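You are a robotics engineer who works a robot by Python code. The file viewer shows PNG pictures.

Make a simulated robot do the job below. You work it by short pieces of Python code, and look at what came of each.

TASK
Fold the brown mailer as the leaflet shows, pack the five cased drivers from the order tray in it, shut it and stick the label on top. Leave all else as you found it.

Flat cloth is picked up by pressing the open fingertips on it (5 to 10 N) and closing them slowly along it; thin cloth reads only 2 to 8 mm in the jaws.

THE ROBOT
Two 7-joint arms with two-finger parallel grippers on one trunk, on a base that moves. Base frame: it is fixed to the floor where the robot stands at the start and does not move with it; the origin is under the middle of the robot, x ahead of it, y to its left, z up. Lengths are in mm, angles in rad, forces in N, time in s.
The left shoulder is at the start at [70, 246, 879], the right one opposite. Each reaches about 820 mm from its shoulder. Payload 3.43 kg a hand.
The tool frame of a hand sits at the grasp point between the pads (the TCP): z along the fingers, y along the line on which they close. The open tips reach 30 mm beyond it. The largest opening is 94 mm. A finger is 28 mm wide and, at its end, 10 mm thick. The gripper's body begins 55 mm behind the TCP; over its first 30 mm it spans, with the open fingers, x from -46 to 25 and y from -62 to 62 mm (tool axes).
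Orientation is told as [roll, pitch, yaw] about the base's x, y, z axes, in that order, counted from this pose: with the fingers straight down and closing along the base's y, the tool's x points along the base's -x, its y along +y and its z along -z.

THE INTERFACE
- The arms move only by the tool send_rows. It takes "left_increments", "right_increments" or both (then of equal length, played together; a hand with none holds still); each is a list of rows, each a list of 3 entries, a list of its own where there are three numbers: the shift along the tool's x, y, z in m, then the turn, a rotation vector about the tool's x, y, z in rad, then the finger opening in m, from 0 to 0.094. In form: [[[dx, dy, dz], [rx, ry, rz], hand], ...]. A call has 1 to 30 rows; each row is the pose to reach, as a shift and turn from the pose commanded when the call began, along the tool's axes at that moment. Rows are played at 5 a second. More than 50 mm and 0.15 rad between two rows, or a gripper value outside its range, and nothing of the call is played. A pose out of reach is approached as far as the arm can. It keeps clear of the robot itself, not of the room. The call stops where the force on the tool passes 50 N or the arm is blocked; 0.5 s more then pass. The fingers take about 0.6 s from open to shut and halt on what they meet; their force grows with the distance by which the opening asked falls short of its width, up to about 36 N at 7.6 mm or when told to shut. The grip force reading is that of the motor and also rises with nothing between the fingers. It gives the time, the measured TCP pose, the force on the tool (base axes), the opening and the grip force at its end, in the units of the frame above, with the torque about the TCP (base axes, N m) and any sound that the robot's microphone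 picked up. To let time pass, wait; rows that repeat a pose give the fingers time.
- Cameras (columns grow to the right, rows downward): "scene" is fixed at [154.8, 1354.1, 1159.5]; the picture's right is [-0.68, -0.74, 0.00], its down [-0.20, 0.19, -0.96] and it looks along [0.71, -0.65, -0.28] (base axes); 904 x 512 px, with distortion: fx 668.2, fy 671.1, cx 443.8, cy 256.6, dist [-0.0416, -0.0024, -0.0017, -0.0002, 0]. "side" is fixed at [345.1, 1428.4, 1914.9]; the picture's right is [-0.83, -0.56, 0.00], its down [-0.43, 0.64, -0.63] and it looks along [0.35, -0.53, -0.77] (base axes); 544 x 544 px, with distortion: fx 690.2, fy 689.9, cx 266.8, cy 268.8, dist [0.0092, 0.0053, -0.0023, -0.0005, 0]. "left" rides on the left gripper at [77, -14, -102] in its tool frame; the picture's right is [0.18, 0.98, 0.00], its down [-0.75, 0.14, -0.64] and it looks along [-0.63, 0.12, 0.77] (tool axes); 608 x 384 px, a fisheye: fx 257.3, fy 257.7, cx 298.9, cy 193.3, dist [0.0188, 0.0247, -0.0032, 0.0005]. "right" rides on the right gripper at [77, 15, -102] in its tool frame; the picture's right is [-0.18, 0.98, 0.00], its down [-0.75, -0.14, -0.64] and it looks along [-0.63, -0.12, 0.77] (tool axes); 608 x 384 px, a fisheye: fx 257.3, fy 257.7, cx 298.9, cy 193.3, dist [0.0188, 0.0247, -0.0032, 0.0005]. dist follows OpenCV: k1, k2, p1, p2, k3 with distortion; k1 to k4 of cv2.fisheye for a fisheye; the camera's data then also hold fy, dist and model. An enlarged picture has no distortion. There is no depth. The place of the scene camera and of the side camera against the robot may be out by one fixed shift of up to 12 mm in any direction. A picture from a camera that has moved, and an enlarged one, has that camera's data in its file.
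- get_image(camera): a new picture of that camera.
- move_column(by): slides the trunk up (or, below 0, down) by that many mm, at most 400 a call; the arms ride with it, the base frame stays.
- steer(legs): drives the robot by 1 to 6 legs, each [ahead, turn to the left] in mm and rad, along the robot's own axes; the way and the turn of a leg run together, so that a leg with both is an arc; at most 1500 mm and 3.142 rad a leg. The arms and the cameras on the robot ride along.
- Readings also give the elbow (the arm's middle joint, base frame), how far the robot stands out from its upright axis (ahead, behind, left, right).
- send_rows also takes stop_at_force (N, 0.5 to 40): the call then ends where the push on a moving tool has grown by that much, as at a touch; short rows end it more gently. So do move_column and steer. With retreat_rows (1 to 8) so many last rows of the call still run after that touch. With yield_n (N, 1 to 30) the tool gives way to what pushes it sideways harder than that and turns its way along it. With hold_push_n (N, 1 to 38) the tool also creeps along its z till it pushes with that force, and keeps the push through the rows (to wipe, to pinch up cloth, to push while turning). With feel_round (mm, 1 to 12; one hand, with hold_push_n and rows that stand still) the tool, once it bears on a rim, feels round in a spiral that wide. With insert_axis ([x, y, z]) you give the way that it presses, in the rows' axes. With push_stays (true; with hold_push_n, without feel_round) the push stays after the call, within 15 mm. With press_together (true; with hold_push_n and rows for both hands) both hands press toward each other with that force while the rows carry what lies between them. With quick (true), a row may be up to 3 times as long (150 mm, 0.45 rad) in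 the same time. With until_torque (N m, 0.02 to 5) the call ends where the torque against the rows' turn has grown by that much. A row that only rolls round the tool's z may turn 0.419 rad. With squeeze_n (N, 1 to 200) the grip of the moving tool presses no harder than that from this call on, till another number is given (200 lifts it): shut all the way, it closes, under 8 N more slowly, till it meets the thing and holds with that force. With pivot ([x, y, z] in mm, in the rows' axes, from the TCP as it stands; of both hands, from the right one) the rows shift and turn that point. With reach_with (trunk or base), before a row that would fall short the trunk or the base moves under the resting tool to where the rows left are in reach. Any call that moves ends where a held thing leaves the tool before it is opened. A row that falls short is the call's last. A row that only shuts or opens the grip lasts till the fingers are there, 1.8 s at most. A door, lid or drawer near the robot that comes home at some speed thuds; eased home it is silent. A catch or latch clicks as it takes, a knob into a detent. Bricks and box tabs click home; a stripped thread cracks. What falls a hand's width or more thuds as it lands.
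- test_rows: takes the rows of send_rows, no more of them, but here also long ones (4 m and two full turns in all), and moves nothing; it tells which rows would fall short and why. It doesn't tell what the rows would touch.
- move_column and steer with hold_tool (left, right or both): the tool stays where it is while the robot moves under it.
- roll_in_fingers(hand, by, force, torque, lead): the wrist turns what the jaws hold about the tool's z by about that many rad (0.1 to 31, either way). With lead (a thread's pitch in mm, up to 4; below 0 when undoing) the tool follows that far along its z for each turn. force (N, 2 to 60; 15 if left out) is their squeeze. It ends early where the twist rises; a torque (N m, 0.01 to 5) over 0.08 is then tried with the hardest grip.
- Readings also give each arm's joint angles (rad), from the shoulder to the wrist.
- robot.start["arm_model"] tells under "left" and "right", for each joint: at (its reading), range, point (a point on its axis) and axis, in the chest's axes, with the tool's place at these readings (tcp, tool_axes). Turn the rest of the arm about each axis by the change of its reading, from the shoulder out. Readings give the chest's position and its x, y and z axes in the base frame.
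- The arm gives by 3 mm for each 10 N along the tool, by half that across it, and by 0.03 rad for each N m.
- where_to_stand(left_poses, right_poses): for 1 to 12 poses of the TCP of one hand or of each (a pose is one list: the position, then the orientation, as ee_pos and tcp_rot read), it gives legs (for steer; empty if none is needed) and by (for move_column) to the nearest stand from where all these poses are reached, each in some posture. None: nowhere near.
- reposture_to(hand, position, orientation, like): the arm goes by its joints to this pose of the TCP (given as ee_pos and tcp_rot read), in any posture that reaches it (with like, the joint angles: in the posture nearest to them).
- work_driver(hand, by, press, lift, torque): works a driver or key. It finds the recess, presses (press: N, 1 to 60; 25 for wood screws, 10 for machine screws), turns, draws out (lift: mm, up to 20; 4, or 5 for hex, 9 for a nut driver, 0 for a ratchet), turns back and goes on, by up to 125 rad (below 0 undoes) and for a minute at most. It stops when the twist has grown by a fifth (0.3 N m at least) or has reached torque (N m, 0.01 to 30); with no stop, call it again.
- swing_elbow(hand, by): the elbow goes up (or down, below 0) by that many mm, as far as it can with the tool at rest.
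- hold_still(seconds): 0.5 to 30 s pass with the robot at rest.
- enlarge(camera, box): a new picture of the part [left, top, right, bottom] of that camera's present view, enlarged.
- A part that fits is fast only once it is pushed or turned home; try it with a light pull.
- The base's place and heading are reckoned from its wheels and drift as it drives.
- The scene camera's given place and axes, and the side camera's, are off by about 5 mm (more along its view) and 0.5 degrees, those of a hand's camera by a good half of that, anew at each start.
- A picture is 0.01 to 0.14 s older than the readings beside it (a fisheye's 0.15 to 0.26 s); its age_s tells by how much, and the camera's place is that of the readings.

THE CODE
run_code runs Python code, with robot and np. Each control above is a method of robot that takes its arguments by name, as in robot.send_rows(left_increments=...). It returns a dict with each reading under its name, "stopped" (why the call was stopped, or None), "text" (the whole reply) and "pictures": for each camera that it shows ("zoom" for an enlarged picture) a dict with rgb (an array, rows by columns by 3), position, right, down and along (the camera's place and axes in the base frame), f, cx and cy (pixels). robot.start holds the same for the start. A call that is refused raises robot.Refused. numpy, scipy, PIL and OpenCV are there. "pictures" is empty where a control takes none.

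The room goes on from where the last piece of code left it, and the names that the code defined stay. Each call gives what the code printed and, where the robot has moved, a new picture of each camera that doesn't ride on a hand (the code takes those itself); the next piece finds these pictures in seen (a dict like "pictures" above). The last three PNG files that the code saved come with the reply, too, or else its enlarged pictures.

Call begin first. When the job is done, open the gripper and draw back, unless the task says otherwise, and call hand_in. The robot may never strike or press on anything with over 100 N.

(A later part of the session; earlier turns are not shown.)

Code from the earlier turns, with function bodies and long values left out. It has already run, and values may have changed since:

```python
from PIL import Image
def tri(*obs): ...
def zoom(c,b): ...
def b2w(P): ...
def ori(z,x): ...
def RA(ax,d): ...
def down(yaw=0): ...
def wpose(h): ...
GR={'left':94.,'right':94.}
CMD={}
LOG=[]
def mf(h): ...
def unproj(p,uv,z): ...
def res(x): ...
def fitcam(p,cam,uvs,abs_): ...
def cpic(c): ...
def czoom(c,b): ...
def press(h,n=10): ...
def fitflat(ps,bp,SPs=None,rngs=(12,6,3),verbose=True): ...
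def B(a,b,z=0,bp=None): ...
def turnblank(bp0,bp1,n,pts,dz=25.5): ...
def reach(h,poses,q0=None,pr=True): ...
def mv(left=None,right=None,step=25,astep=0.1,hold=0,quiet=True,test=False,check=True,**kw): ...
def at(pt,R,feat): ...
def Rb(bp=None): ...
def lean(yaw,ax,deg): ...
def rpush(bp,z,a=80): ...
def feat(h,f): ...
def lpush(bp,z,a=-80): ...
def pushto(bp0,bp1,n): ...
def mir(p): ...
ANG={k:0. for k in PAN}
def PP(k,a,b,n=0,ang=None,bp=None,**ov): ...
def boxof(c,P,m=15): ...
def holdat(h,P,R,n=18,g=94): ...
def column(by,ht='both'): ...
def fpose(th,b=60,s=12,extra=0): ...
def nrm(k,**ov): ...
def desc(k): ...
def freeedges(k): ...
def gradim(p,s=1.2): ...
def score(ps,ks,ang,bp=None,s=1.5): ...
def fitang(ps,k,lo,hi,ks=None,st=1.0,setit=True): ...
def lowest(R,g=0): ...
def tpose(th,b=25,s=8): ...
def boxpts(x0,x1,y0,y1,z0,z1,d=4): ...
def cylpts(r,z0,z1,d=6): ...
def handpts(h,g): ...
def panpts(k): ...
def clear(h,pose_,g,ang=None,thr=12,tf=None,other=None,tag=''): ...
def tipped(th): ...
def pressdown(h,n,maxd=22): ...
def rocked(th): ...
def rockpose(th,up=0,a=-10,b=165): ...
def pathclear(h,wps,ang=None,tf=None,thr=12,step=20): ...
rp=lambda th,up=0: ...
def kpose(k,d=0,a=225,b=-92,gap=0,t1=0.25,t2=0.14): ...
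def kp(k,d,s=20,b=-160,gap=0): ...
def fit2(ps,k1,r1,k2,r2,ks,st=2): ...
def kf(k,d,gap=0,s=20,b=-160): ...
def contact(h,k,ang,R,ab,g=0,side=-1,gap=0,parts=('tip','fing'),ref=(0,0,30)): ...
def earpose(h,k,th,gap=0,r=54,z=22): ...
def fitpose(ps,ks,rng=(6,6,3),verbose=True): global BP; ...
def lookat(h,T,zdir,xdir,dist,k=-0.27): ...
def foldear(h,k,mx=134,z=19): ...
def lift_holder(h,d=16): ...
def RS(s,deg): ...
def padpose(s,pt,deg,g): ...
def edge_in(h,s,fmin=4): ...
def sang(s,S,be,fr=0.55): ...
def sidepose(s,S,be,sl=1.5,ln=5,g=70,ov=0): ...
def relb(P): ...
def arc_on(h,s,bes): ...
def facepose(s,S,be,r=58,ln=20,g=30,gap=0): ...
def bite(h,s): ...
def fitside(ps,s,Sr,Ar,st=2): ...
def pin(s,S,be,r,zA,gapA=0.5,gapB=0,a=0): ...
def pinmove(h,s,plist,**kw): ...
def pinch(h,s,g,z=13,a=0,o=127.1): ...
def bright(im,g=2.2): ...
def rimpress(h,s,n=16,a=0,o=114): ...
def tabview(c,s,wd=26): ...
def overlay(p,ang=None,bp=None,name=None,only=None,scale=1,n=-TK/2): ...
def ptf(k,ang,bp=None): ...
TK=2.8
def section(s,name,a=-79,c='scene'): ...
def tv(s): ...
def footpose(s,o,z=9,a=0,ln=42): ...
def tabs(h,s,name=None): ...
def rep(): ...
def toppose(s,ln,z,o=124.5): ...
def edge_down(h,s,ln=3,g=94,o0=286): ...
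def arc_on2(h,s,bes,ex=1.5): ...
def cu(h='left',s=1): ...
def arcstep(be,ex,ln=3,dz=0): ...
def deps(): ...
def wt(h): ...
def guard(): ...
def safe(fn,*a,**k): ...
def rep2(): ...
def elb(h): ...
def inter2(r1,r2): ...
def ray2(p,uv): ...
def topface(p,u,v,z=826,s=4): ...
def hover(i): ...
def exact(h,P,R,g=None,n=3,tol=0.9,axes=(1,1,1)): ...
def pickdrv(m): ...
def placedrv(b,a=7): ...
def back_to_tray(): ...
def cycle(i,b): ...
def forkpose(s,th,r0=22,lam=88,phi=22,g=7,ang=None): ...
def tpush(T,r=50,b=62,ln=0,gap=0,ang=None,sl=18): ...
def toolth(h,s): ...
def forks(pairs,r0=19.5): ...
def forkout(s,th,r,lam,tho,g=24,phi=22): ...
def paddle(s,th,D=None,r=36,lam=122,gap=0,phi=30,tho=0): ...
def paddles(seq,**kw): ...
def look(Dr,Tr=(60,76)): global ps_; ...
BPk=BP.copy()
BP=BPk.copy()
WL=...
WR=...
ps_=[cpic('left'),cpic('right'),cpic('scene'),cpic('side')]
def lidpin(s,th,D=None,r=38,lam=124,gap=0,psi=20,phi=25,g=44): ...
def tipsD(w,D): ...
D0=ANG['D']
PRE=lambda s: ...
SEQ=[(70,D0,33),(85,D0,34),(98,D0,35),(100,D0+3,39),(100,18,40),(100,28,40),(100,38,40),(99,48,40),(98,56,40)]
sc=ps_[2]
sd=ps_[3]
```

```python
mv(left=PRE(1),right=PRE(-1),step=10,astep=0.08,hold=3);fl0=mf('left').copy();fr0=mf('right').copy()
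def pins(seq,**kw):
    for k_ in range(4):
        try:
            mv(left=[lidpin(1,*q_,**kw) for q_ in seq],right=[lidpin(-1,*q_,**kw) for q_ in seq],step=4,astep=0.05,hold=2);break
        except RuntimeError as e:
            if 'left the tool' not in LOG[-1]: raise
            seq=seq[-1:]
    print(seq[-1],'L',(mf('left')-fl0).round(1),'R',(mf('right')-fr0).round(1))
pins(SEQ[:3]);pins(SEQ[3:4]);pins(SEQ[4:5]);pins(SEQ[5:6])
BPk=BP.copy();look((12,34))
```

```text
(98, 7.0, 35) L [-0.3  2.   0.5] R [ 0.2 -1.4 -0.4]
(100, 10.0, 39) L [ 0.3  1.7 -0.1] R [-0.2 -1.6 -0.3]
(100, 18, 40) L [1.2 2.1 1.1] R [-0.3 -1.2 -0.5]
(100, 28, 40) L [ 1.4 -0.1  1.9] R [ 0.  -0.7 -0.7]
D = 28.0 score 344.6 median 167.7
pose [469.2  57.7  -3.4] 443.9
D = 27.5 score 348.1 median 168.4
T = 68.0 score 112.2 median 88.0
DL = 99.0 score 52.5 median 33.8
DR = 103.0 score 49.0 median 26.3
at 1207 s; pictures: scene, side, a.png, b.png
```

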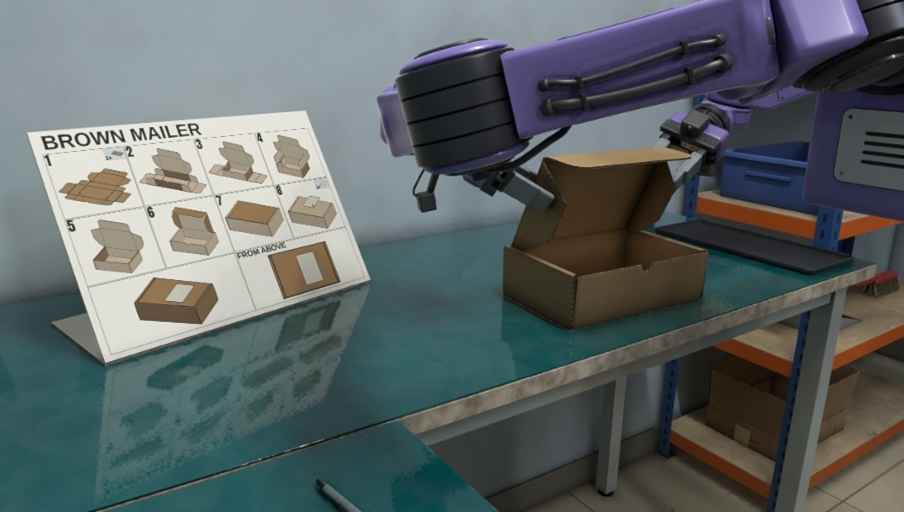

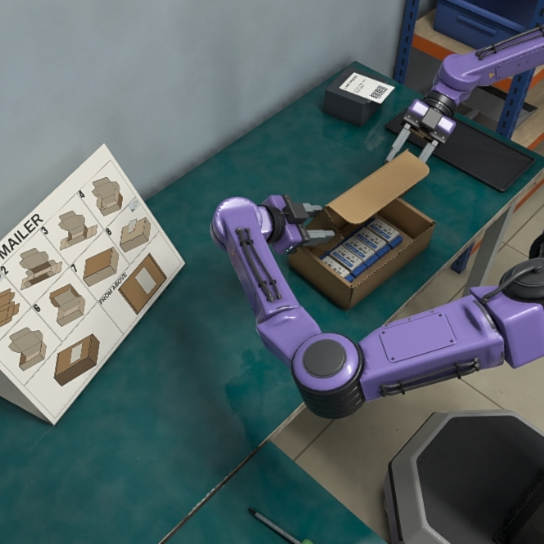

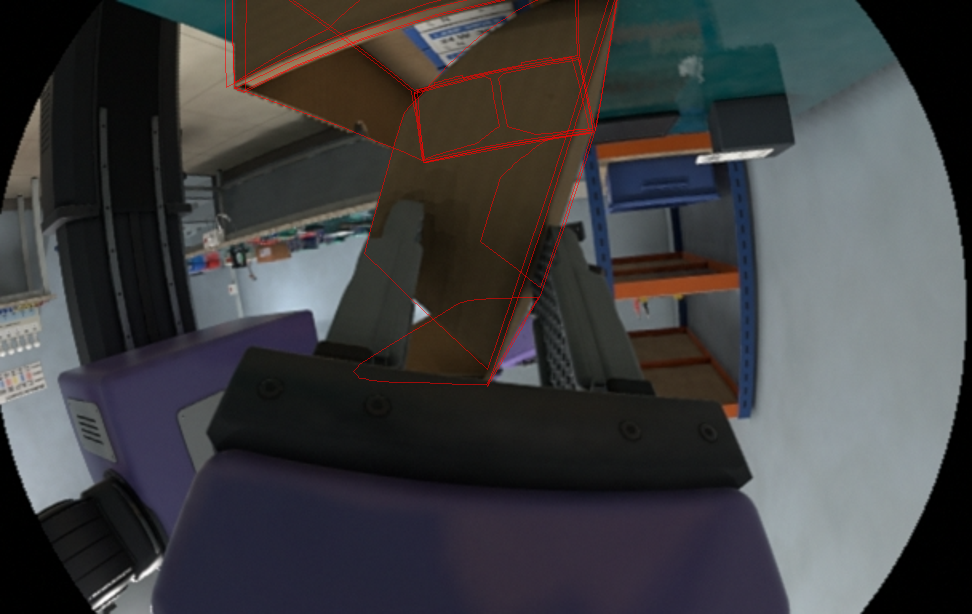

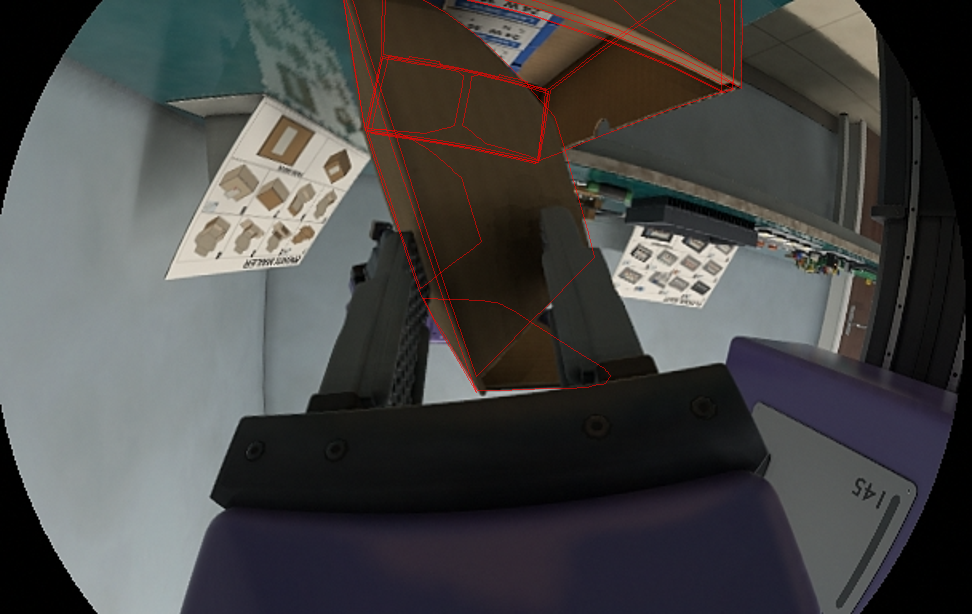

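```python
BP=BPk.copy()
pins([(99,36,40)]);pins([(98,44,40)]);pins([(97,51,40),(96,56,40)])
look((40,62))
```

```text
(99, 36, 40) L [1.8 0.8 2.2] R [-0.2 -0.7 -0.7]
(98, 44, 40) L [1.2 1.2 2.8] R [-0.  -0.8 -0.4]
(96, 56, 40) L [ 1.6 -0.2  2.3] R [-0.7 -0.7 -0.7]
D = 55.0 score 332.4 median 153.9
pose [469.3  54.4  -3.1] 409.9
D = 55.0 score 346.1 median 157.0
T = 69.0 score 113.0 median 94.3
DL = 111.0 score 37.4 median 29.7
DR = 98.0 score 21.4 median 13.8
at 1213 s; pictures: scene, side, a.png, b.png
```

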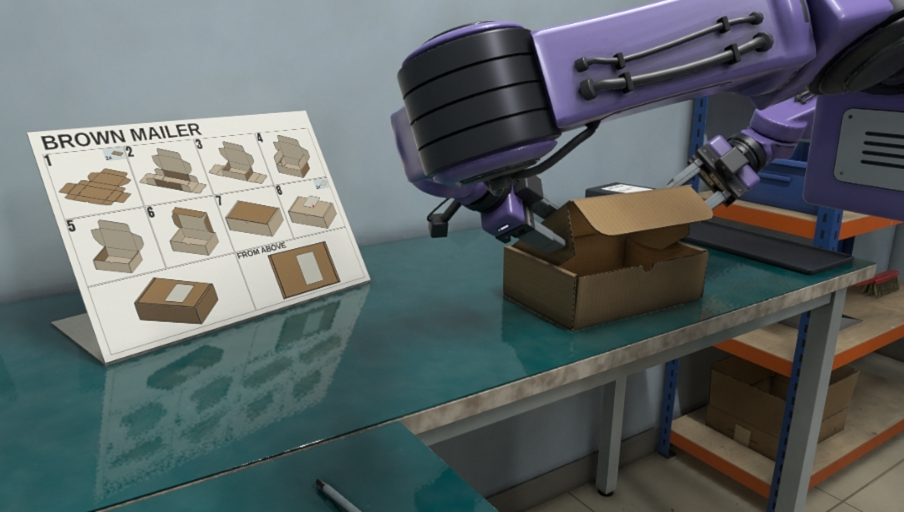

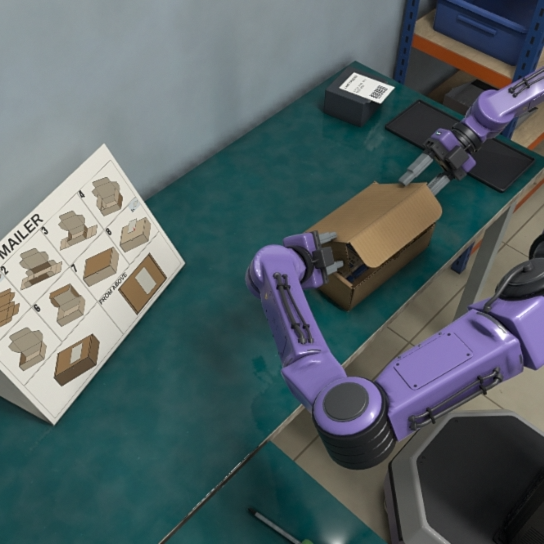

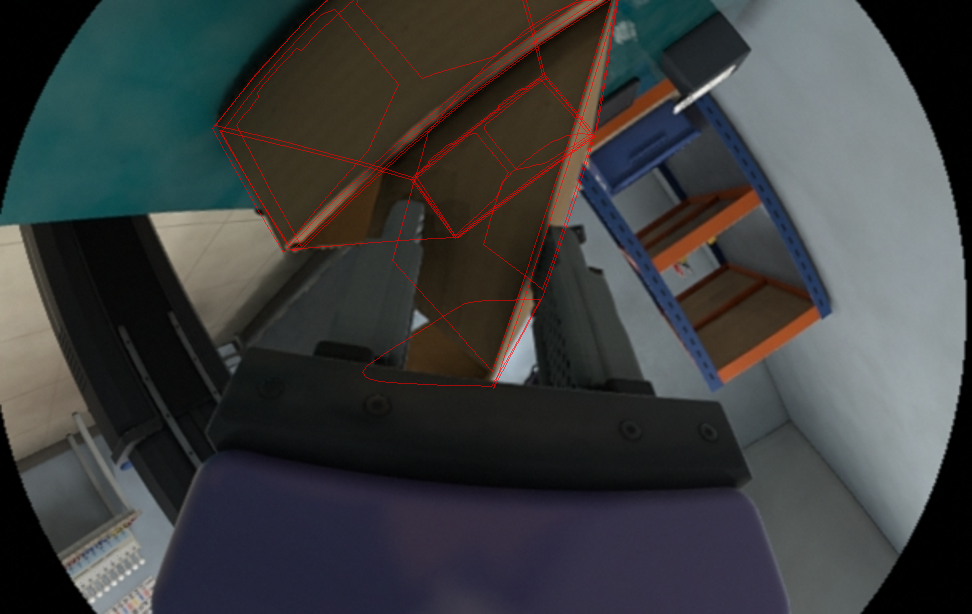

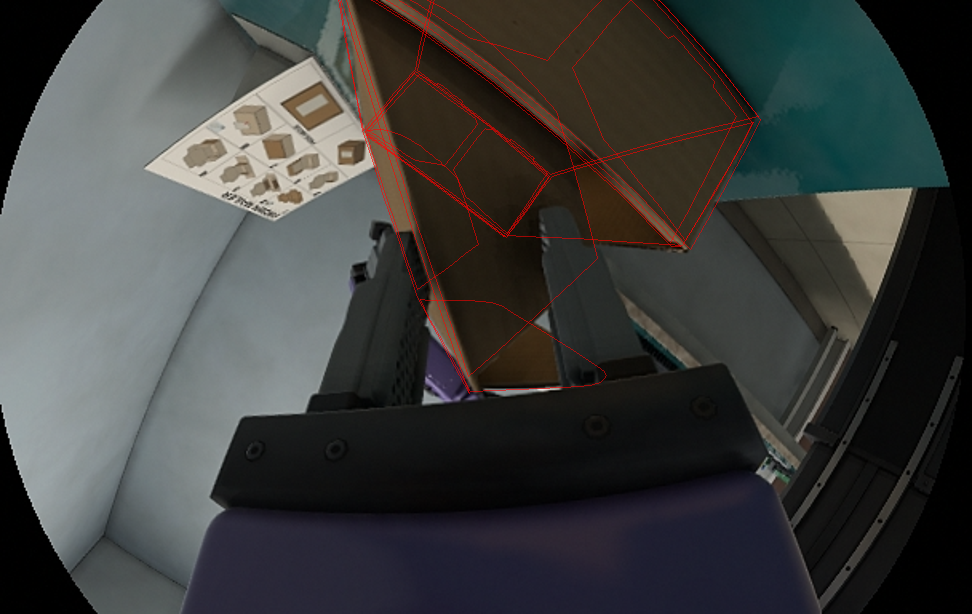

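```python
BP=(BP+BPk)/2;ANG.update(D=55,T=68.5,DL=92,DR=92)
def lidpush(D,lam=125,b=-5,gap=0):
    an=dict(ANG,D=D);R=Rb()@down(90)
    return (at(PP('D',157+lam,b,-TK/2-gap,an),R,[0,8.5,30]),R,0)
Pq,Rq=CMD['right']
WR=[(Pq-Rq[:,2]*25,Rq,44),(Pq-Rq[:,2]*55,Rq,44),(B(-20,-150,250),Rb()@RA([1,0,0],25)@down(90),0),(lidpush(55)[0]+[0,0,45],Rb()@down(90),0),lidpush(55,gap=5)]
mv(right=WR,test=True);pathclear('right',WR)
clear('right',lidpush(55),0,other=('left',CMD['left'],44))
safe(mv,right=WR[:1],step=4);GR['right']=44
mv(right=WR[:],step=14,astep=0.1,hold=3);fr0=mf('right').copy();print((mf('left')-fl0).round(1))
mv(right=[lidpush(57)],step=2,hold=3);print((mf('right')-fr0).round(1),(mf('left')-fl0).round(1))
```

```text
every row is in reach
 seg 0 tip-D 2, tip-DR 2
 seg 4 tip-D 4
pathclear done
 right tip-D -1, hands 88
[0.7 1.2 1.2]
[0.6 0.2 1.3] [-0.3  1.5 -0.3]
at 1223 s; pictures: scene, side
```

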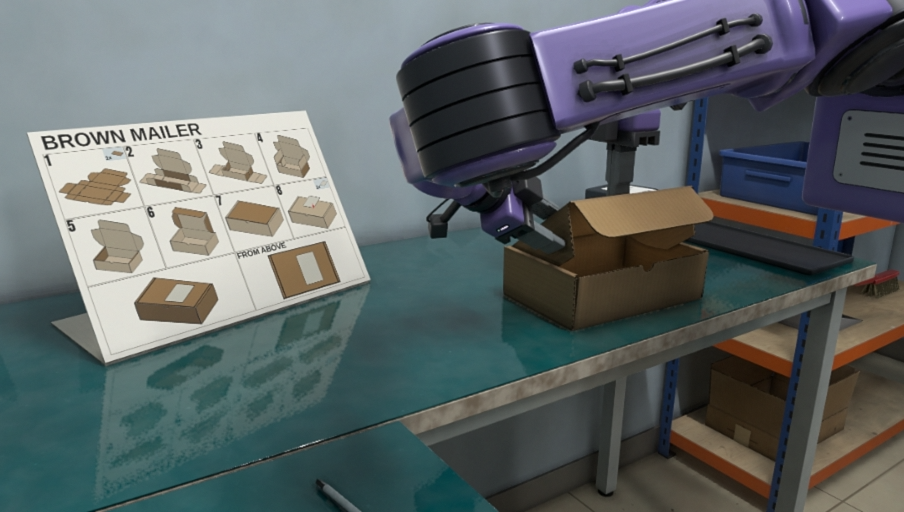

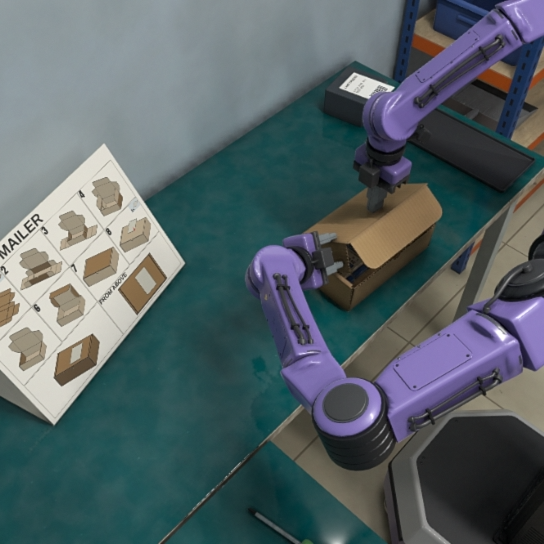

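```python
Pq,Rq=CMD['left']
safe(mv,left=[(Pq-Rq[:,2]*25,Rq,44)],step=4);GR['left']=44
mv(left=[(Pq-Rq[:,2]*70,Rq,44),(Pq-Rq[:,2]*90+[0,0,30],Rq,44)],step=12,hold=2)
for seg in((61,65),(69,73),(77,)):
    mv(right=[lidpush(D_) for D_ in seg],step=3,hold=2);F_=mf('right')-fr0;print(seg[-1],F_.round(1))
    if F_[2]>8:break
ps_=[cpic('left'),cpic('scene'),cpic('side')];fitang(ps_,'D',66,82,['D','T'],0.5)
Image.fromarray(zoom('scene',[490,180,730,335])['rgb']).save('c.png')
mv(right=[lidpush(D_) for D_ in(70,64,58,52,46,42)],step=3,hold=2);print((mf('right')-fr0).round(1))
ps_=[cpic('left'),cpic('scene'),cpic('side')];fitang(ps_,'D',38,75,['D','T'],0.5);fitpose(ps_,['F','base','SR','SL']);fitang(ps_,'T',60,76)
overlay(ps_[0],ANG,name='a.png',scale=1.6)
```

```text
65 [ 1.7 -1.3  1.3]
73 [-0.7  0.8  2. ]
77 [-0.6 -0.5  2.1]
D = 74.5 score 285.5 median 124.4
[ 0.1 -0.4  0.4]
D = 66.5 score 280.4 median 76.6
pose [469.2  48.2  -1.3] 299.4
T = 68.0 score 112.6 median 97.7
at 1238 s; pictures: scene, side, c.png, a.png
```

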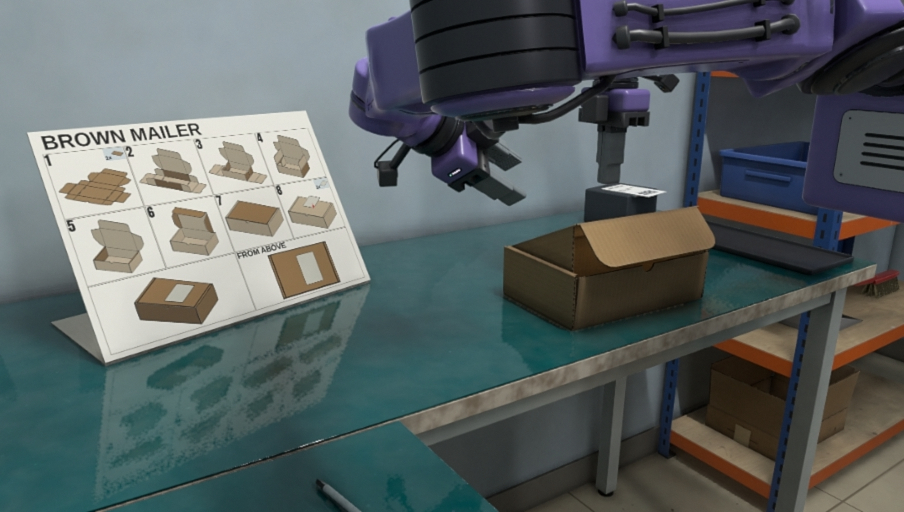

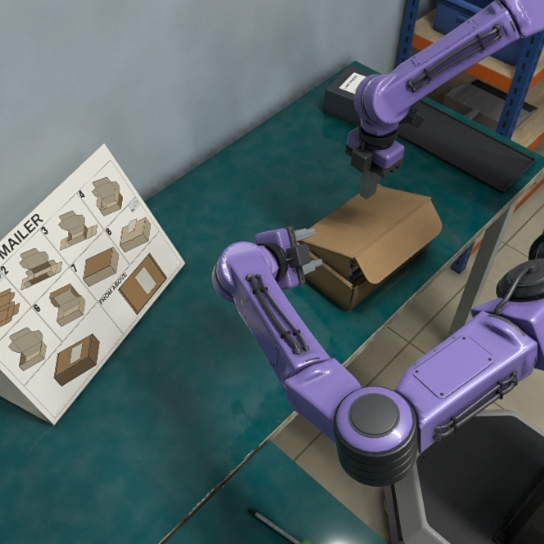

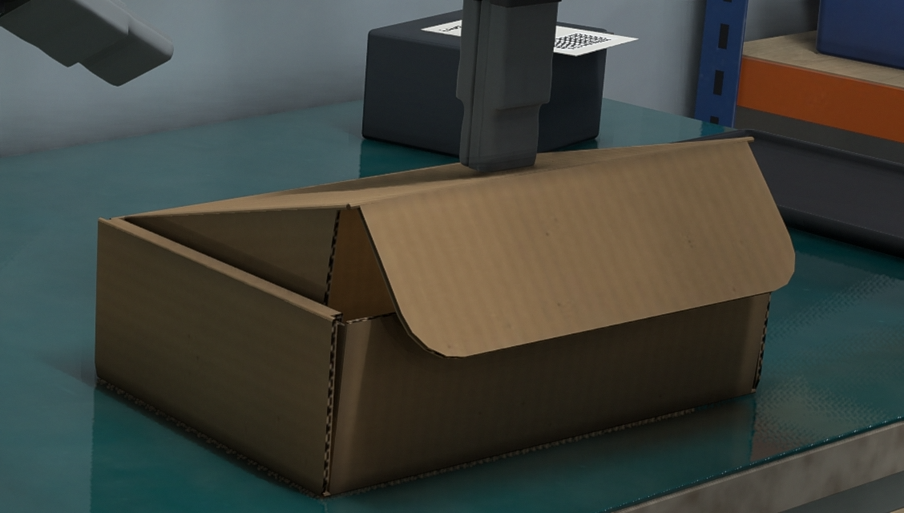

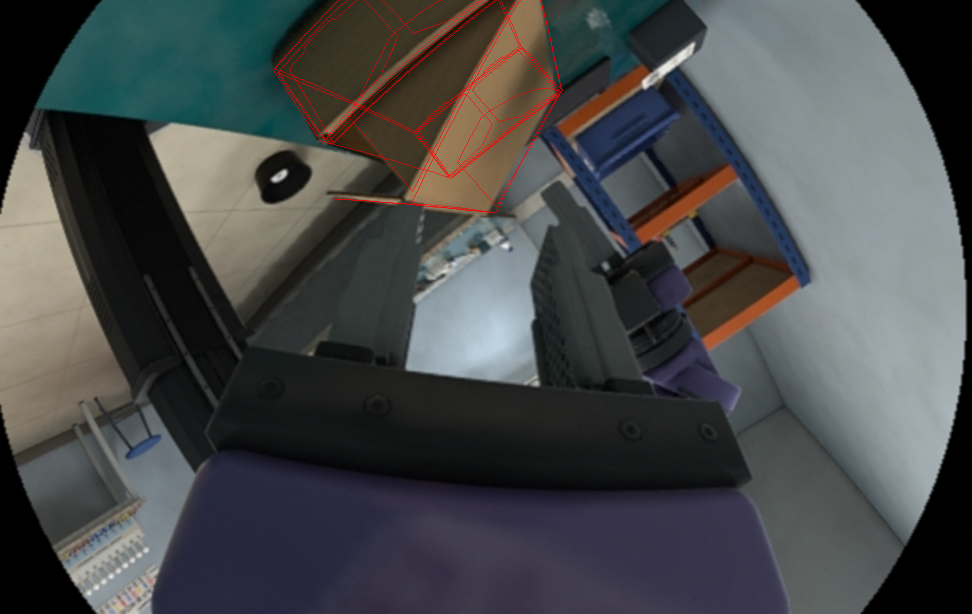

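```python
BP=np.array([469.7,56.,np.radians(-3.5)]);ANG.update(D=66,T=68)
def tuck(D,T,r=42,b=0,gap=0,ln=28,g=66):
    an=dict(ANG,D=D,T=T);R=Rb()@RA([0,1,0],-ln)@down(90)
    return (at(PP('T',316+r,b,-TK/2-gap,an),R,[0,g/2,30]),R,g)
w_=tuck(66,68,gap=8)
WR=[(B(-40,-10,250),Rb()@down(90),66),(w_[0]+[-15,0,55],w_[1],66),w_]
Rl=Rb()@down(-90)
WL=[(B(40,190,250),Rb()@RA([1,0,0],-25)@down(-90),0),(B(110,60,220),Rl,0),(B(110,0,160),Rl,0)]
mv(right=WR,test=True);pathclear('right',WR);mv(left=WL+[(B(96,0,75),Rl,0)],test=True);pathclear('left',WL)
for D_,T_ in((66,68),(66,90),(58,90),(58,107),(66,107),(70,104)):
    clear('right',tuck(D_,T_),66,ang=dict(ANG,D=D_,T=T_),thr=14,other=('left',(B(93,0,75),Rl),0),tag=f'{D_} {T_}')
mv(right=WR,step=14,astep=0.08,hold=2)
mv(left=WL,step=18,astep=0.1,hold=3)
ps_=[cpic('left'),cpic('right'),cpic('scene'),cpic('side')]
fitpose(ps_,['F','base','SR','SL','D','T']);fit2(ps_,'D',(60,72),'T',(126,142),['D','T'],1);fitpose(ps_,['F','base','SR','SL','D','T'])
overlay(ps_[0],ANG,name='a.png',scale=1.6);overlay(ps_[1],ANG,name='b.png',scale=1.6)
```

```text
every row is in reach
 seg 2 tip-T 8
pathclear done
left hand would fall short: row 23, 24, 25, 26 (row 23: the arm would meet the other arm; short by 8.0 mm and 0.0 rad; the last pose is in reach with the trunk moved by -350.0 mm; with reach_with the robot looks for a place from which the rows are in reach)
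pathclear done
66 68 right tip-D 13, tip-T 0, hands 57
66 90 right tip-D 9, tip-T 0, hands 44
58 90 right tip-T 0, hands 38
58 107 right tip-T 0, hands 27
66 107 right tip-D 11, tip-T 0, hands 32
70 104 right tip-F 10, tip-D 7, tip-T 0, hands 36
pose [469.5  52.3  -3.4] 480.3
D 67.0 T 63.0
pose [469.6  55.6  -3.5] 514.5
at 1249 s; pictures: scene, side, a.png, b.png
```

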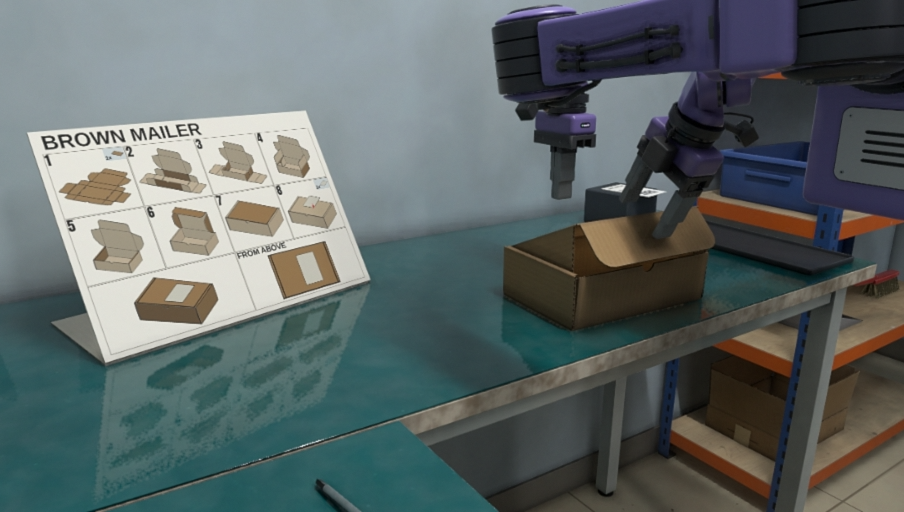

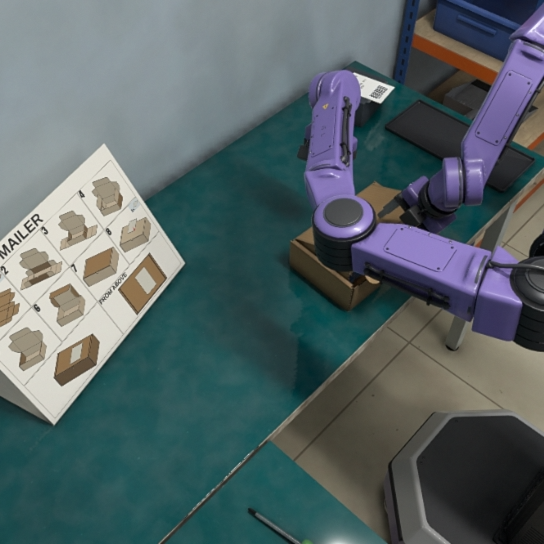

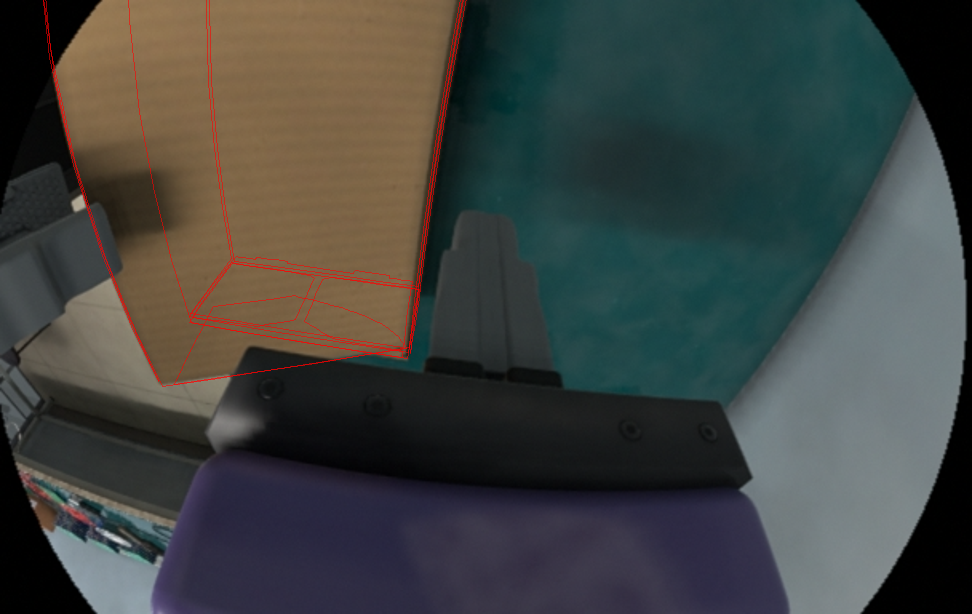

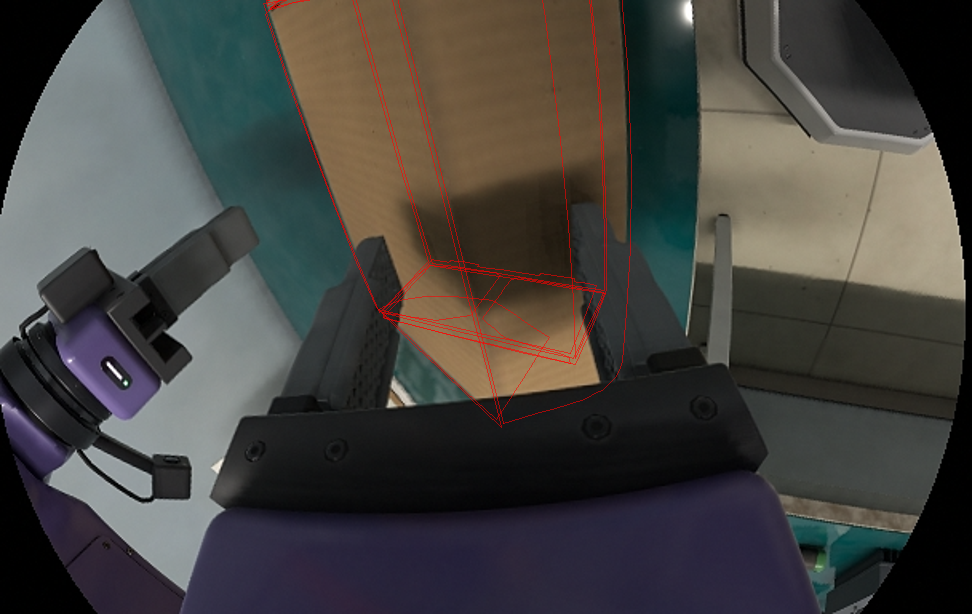

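```python
Rl=Rb()@down(-90);ANG.update(D=66.5,T=66)
mv(left=[(B(104,0,125),Rl,0),(B(102,0,80),Rl,0)],step=10,hold=3);fl0=mf('left').copy()
off=exact('left',B(95,0,80),Rl,0);print(relb(wpose('left')[0]).round(1),(mf('left')-fl0).round(1))
mv(right=[tuck(66.5,64,gap=3)],step=3,hold=3);fr0=mf('right').copy()
def tucks(seq,**kw):
    mv(right=[tuck(*q_,**kw) for q_ in seq],step=2.5,hold=2)
    print(seq[-1],'R',relb(feat('right',[0,33,30])).round(1),(mf('right')-fr0).round(1),'L',(mf('left')-fl0).round(1))
def look2(Dr,Ar,name='a.png'):
    global ps_
    ps_=[cpic('left'),cpic('right'),cpic('scene'),cpic('side')]
    fitpose(ps_,['F','base','SR','SL']) if False else None
    q=czoom('scene',[500,180,730,335]);fit2(ps_+[q],'D',Dr,'T',Ar,['D','T'],1)
    overlay(q,ANG,name=name,scale=1.2);return q
tucks([(66.5,72),(66.5,80),(66,90)])
tucks([(63,93),(60,94),(57,95)])
q=look2((52,70),(138,164))
```

```text
[94.6 -0.3 80.5] [-0.6  0.5 -0.1]
(66, 90) R [-81.9   0.2 106.4] [-2.3  1.   0.3] L [-0.   0.2  0.3]
(57, 95) R [-72.2   1.3 128.2] [-2.3 -1.2  1. ] L [0.4 0.6 0.2]
D 58.0 T 87.0
at 1261 s; pictures: scene, side, a.png
```

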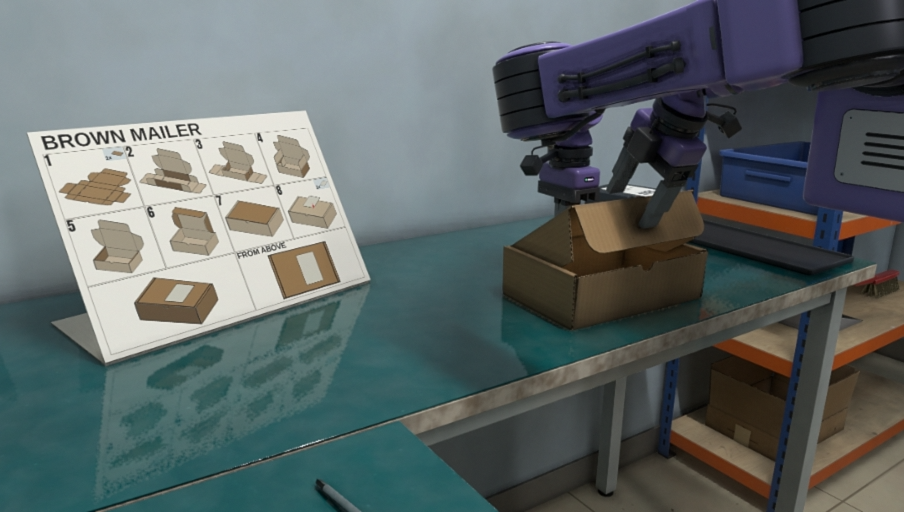

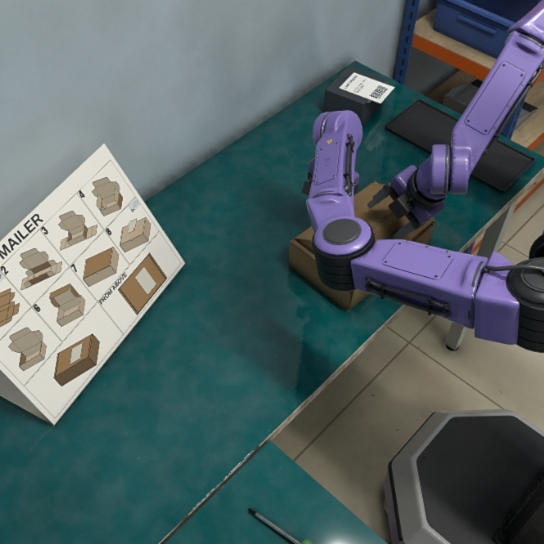

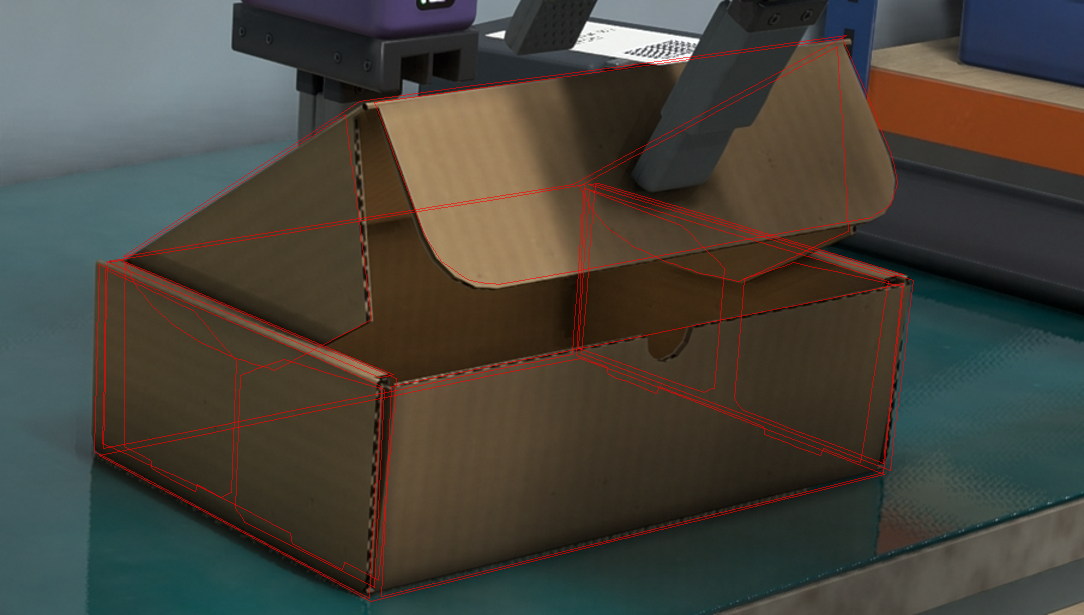

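```python
tucks([(57,101),(57,108)]);tucks([(57,115)])
q=look2((52,66),(150,176))
tip=relb(PP('T',385,0,0));print('tip',tip.round(1))
q2=czoom('side',[300,200,450,320]);overlay(q2,ANG,name='b.png',scale=1.5)
fitang([q,q2],'F',86,98,st=0.5)
```

```text
(57, 108) R [-65.2   0.7 125.3] [-3.9  0.3  1.9] L [0.9 0.3 0.1]
(57, 115) R [-59.5   1.5 123.5] [-4.1  1.7  2.3] L [ 1.  -0.9 -0.6]
D 58.0 T 109.0
tip [-67.2   0.   93.7]
F = 91.5 score 50.7 median 35.3
at 1263 s; pictures: scene, side, a.png, b.png
```

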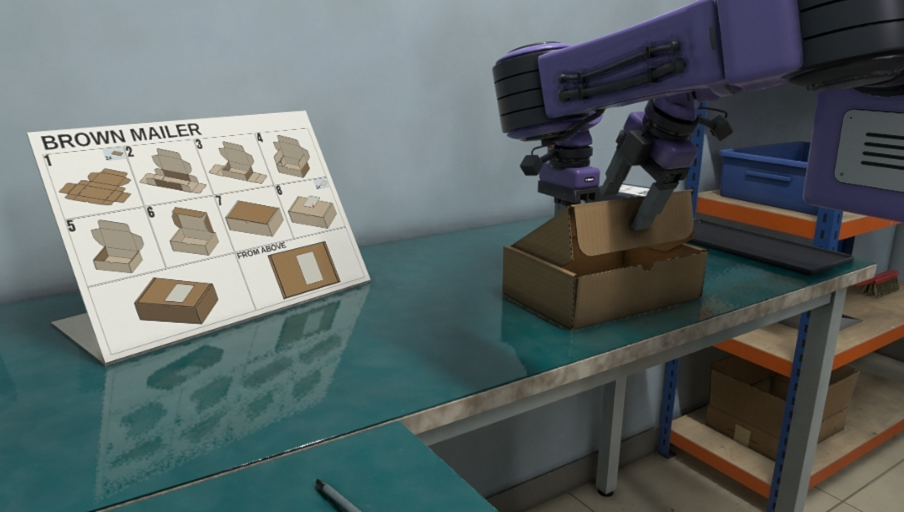

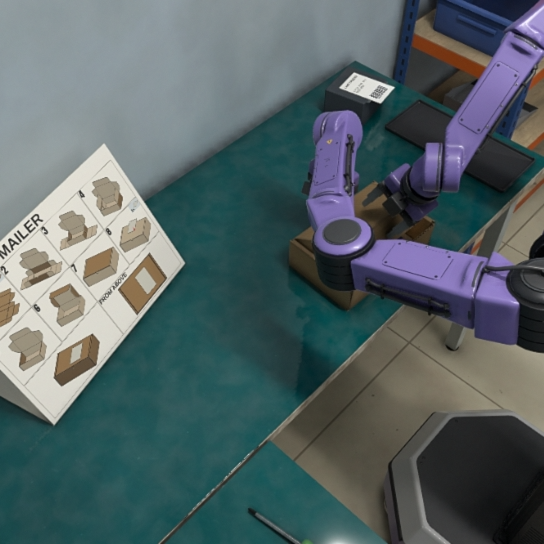

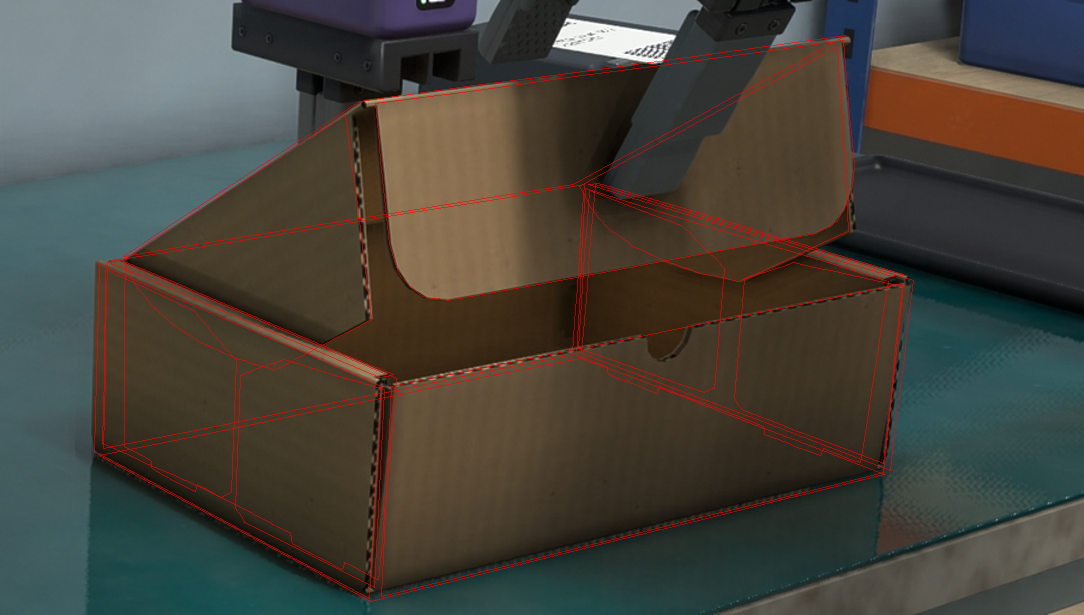

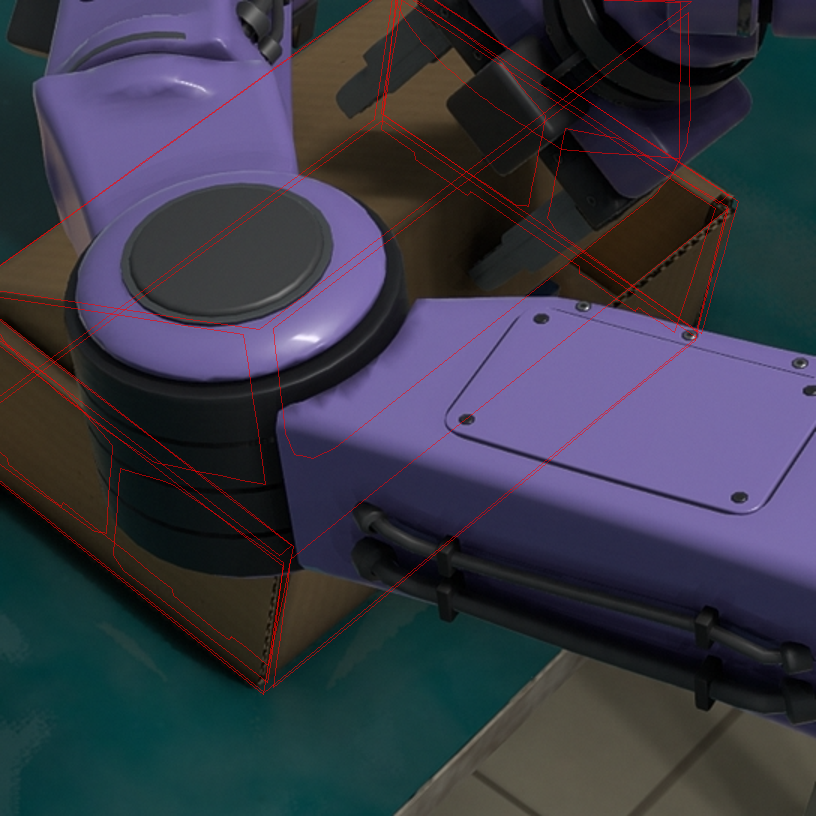

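```python
tucks([(60,114),(63,114)]);tucks([(66,113),(70,113)])
q=look2((60,76),(168,186))
print('tip',relb(PP('T',385,0,0)).round(1))
```

```text
(63, 114) R [-63.8   0.9 107.8] [-2.   0.   0.6] L [ 0.7 -0.3 -0.1]
(70, 113) R [-66.9  -0.1  90.1] [-1.4  0.9  2.1] L [ 1.  -0.5 -0.1]
D 64.0 T 107.0
tip [-70.8  -0.   78.3]
at 1268 s; pictures: scene, side, a.png
```

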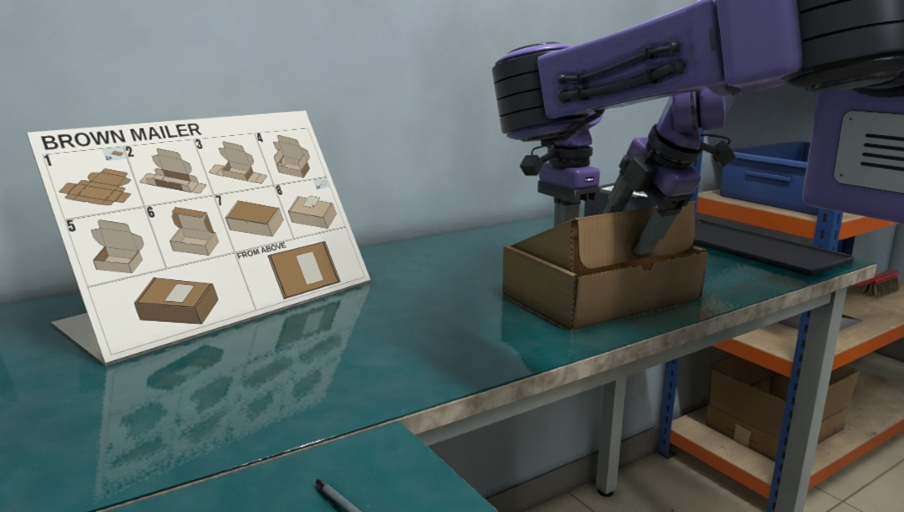

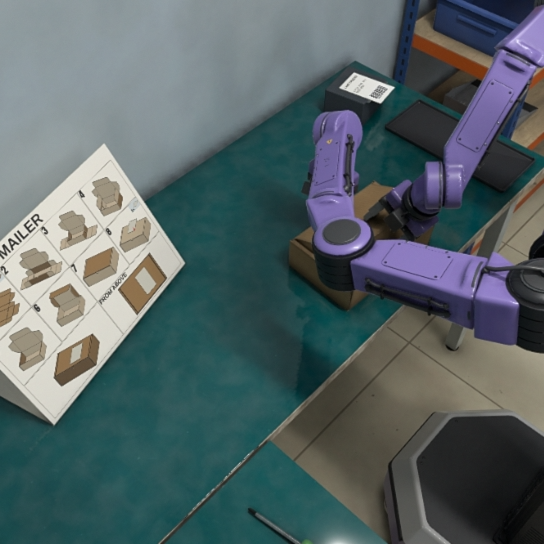

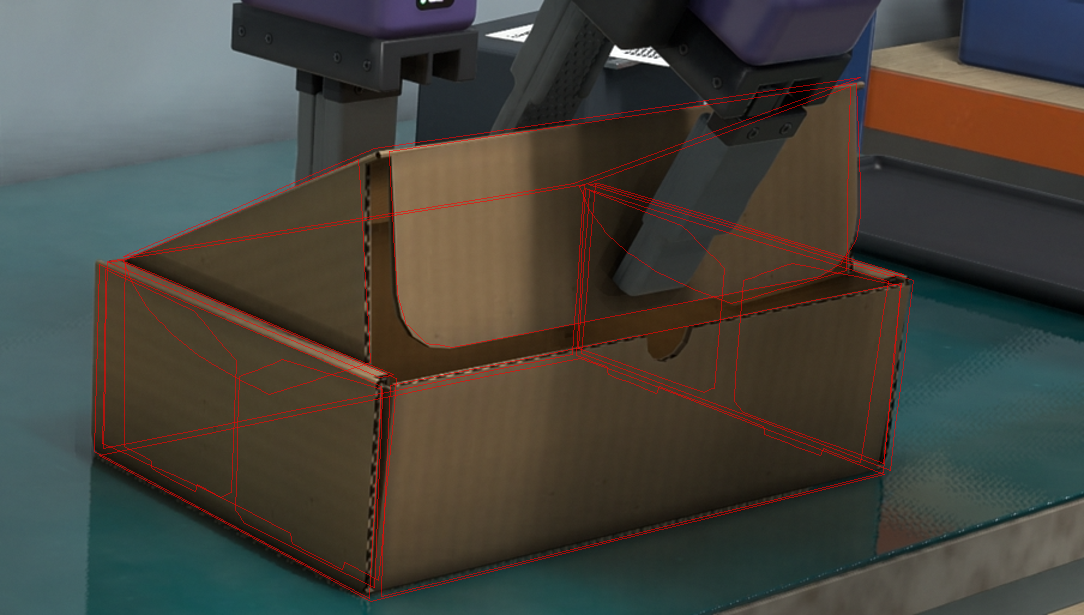

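```python
print(relb(CMD['right'][0]+CMD['right'][1]@np.array([0,33,30])).round(1))
def tk2(a,z,ln,g=66):
    R=Rb()@RA([0,1,0],-ln)@down(90);return (at(B(a,0,z),R,[0,g/2,30]),R,g)
for seq in([(-66.5,88,24),(-67.5,88,20)],[(-69,88,16),(-70.5,88,12)]):
    for k_ in range(3):
        if safe(mv,right=[tk2(*q_) for q_ in seq],step=2,astep=0.03,hold=2) is not None:break
        seq=seq[-1:]
    print(seq[-1],'R',relb(feat('right',[0,33,30])).round(1),relb(feat('right',[0,-33,30])).round(1),(mf('right')-fr0).round(1),'L',(mf('left')-fl0).round(1))
q=look2((60,78),(168,186))
print('tip',relb(PP('T',385,0,0)).round(1))
```

```text
[-65.6   0.   89. ]
(-67.5, 88, 20) R [-68.3   0.1  89.5] [ -6.4   0.  112.4] [-2.3 -0.6  3. ] L [ 0.4  0.1 -0. ]
(-70.5, 88, 12) R [-73.1  -0.4  91.8] [ -8.7  -0.5 106. ] [-2.5 -0.6  3.6] L [ 0.7  0.2 -0.2]
D 71.0 T 102.0
tip [-76.2   0.   60.1]
at 1271 s; pictures: scene, side, a.png
```

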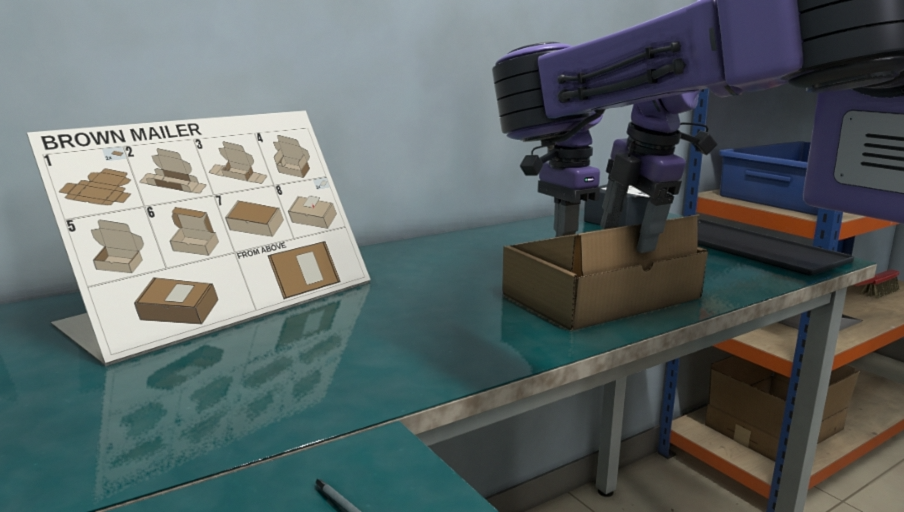

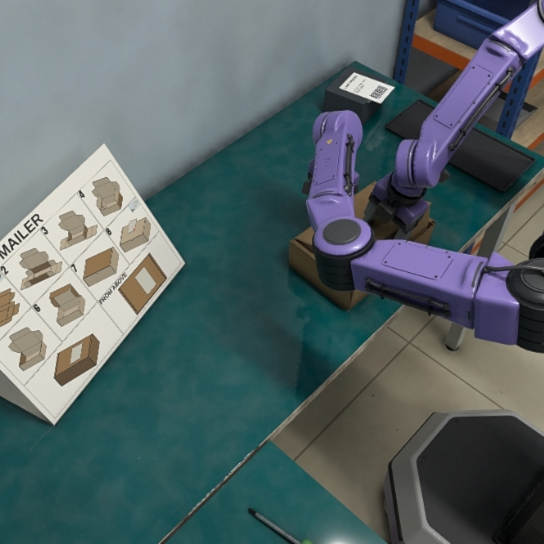

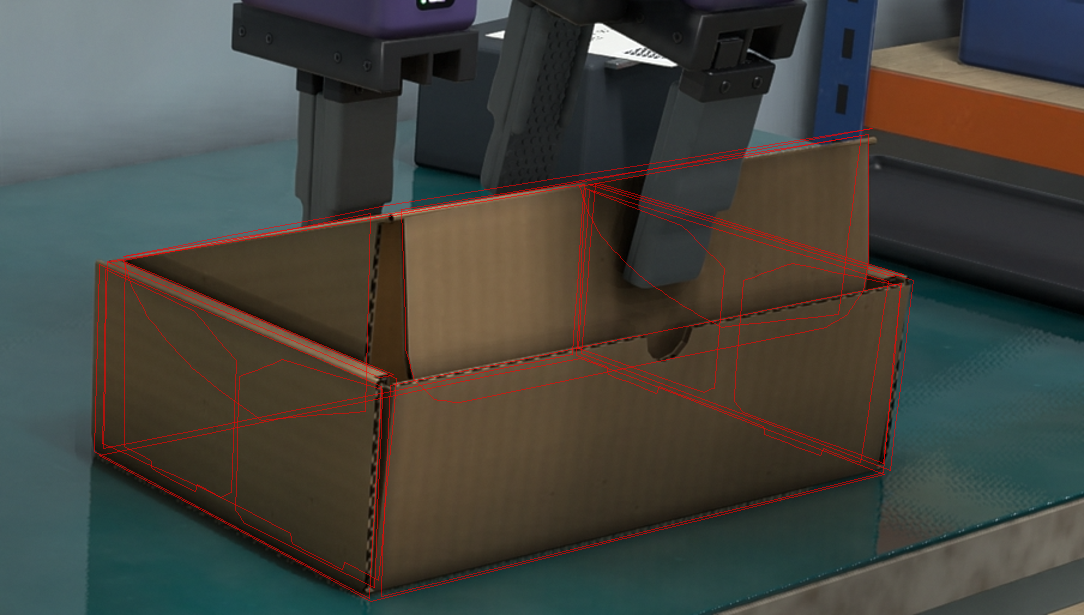

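```python
Pq,Rq=CMD['right']
safe(mv,right=[(Pq+Rq[:,1]*11,Rq,88)],step=3,hold=3);GR['right']=88
Pq,Rq=CMD['right']
mv(right=[(Pq+Rb()@np.array([-2,0,-9.]),Rq,88)],step=2,hold=2);print((mf('right')-fr0).round(1))
Pq,Rq=CMD['right']
mv(right=[(Pq+[0,0,25],Rq,88),(B(-45,0,185),Rb()@down(90),88),(B(-45,0,185),Rb()@down(90),0)],step=8,astep=0.06,hold=3);fr0=mf('right').copy()
q=look2((66,86),(168,186))
```

```text
[1.8 1.  2.7]
D 77.0 T 98.0
at 1278 s; pictures: scene, side, a.png
```

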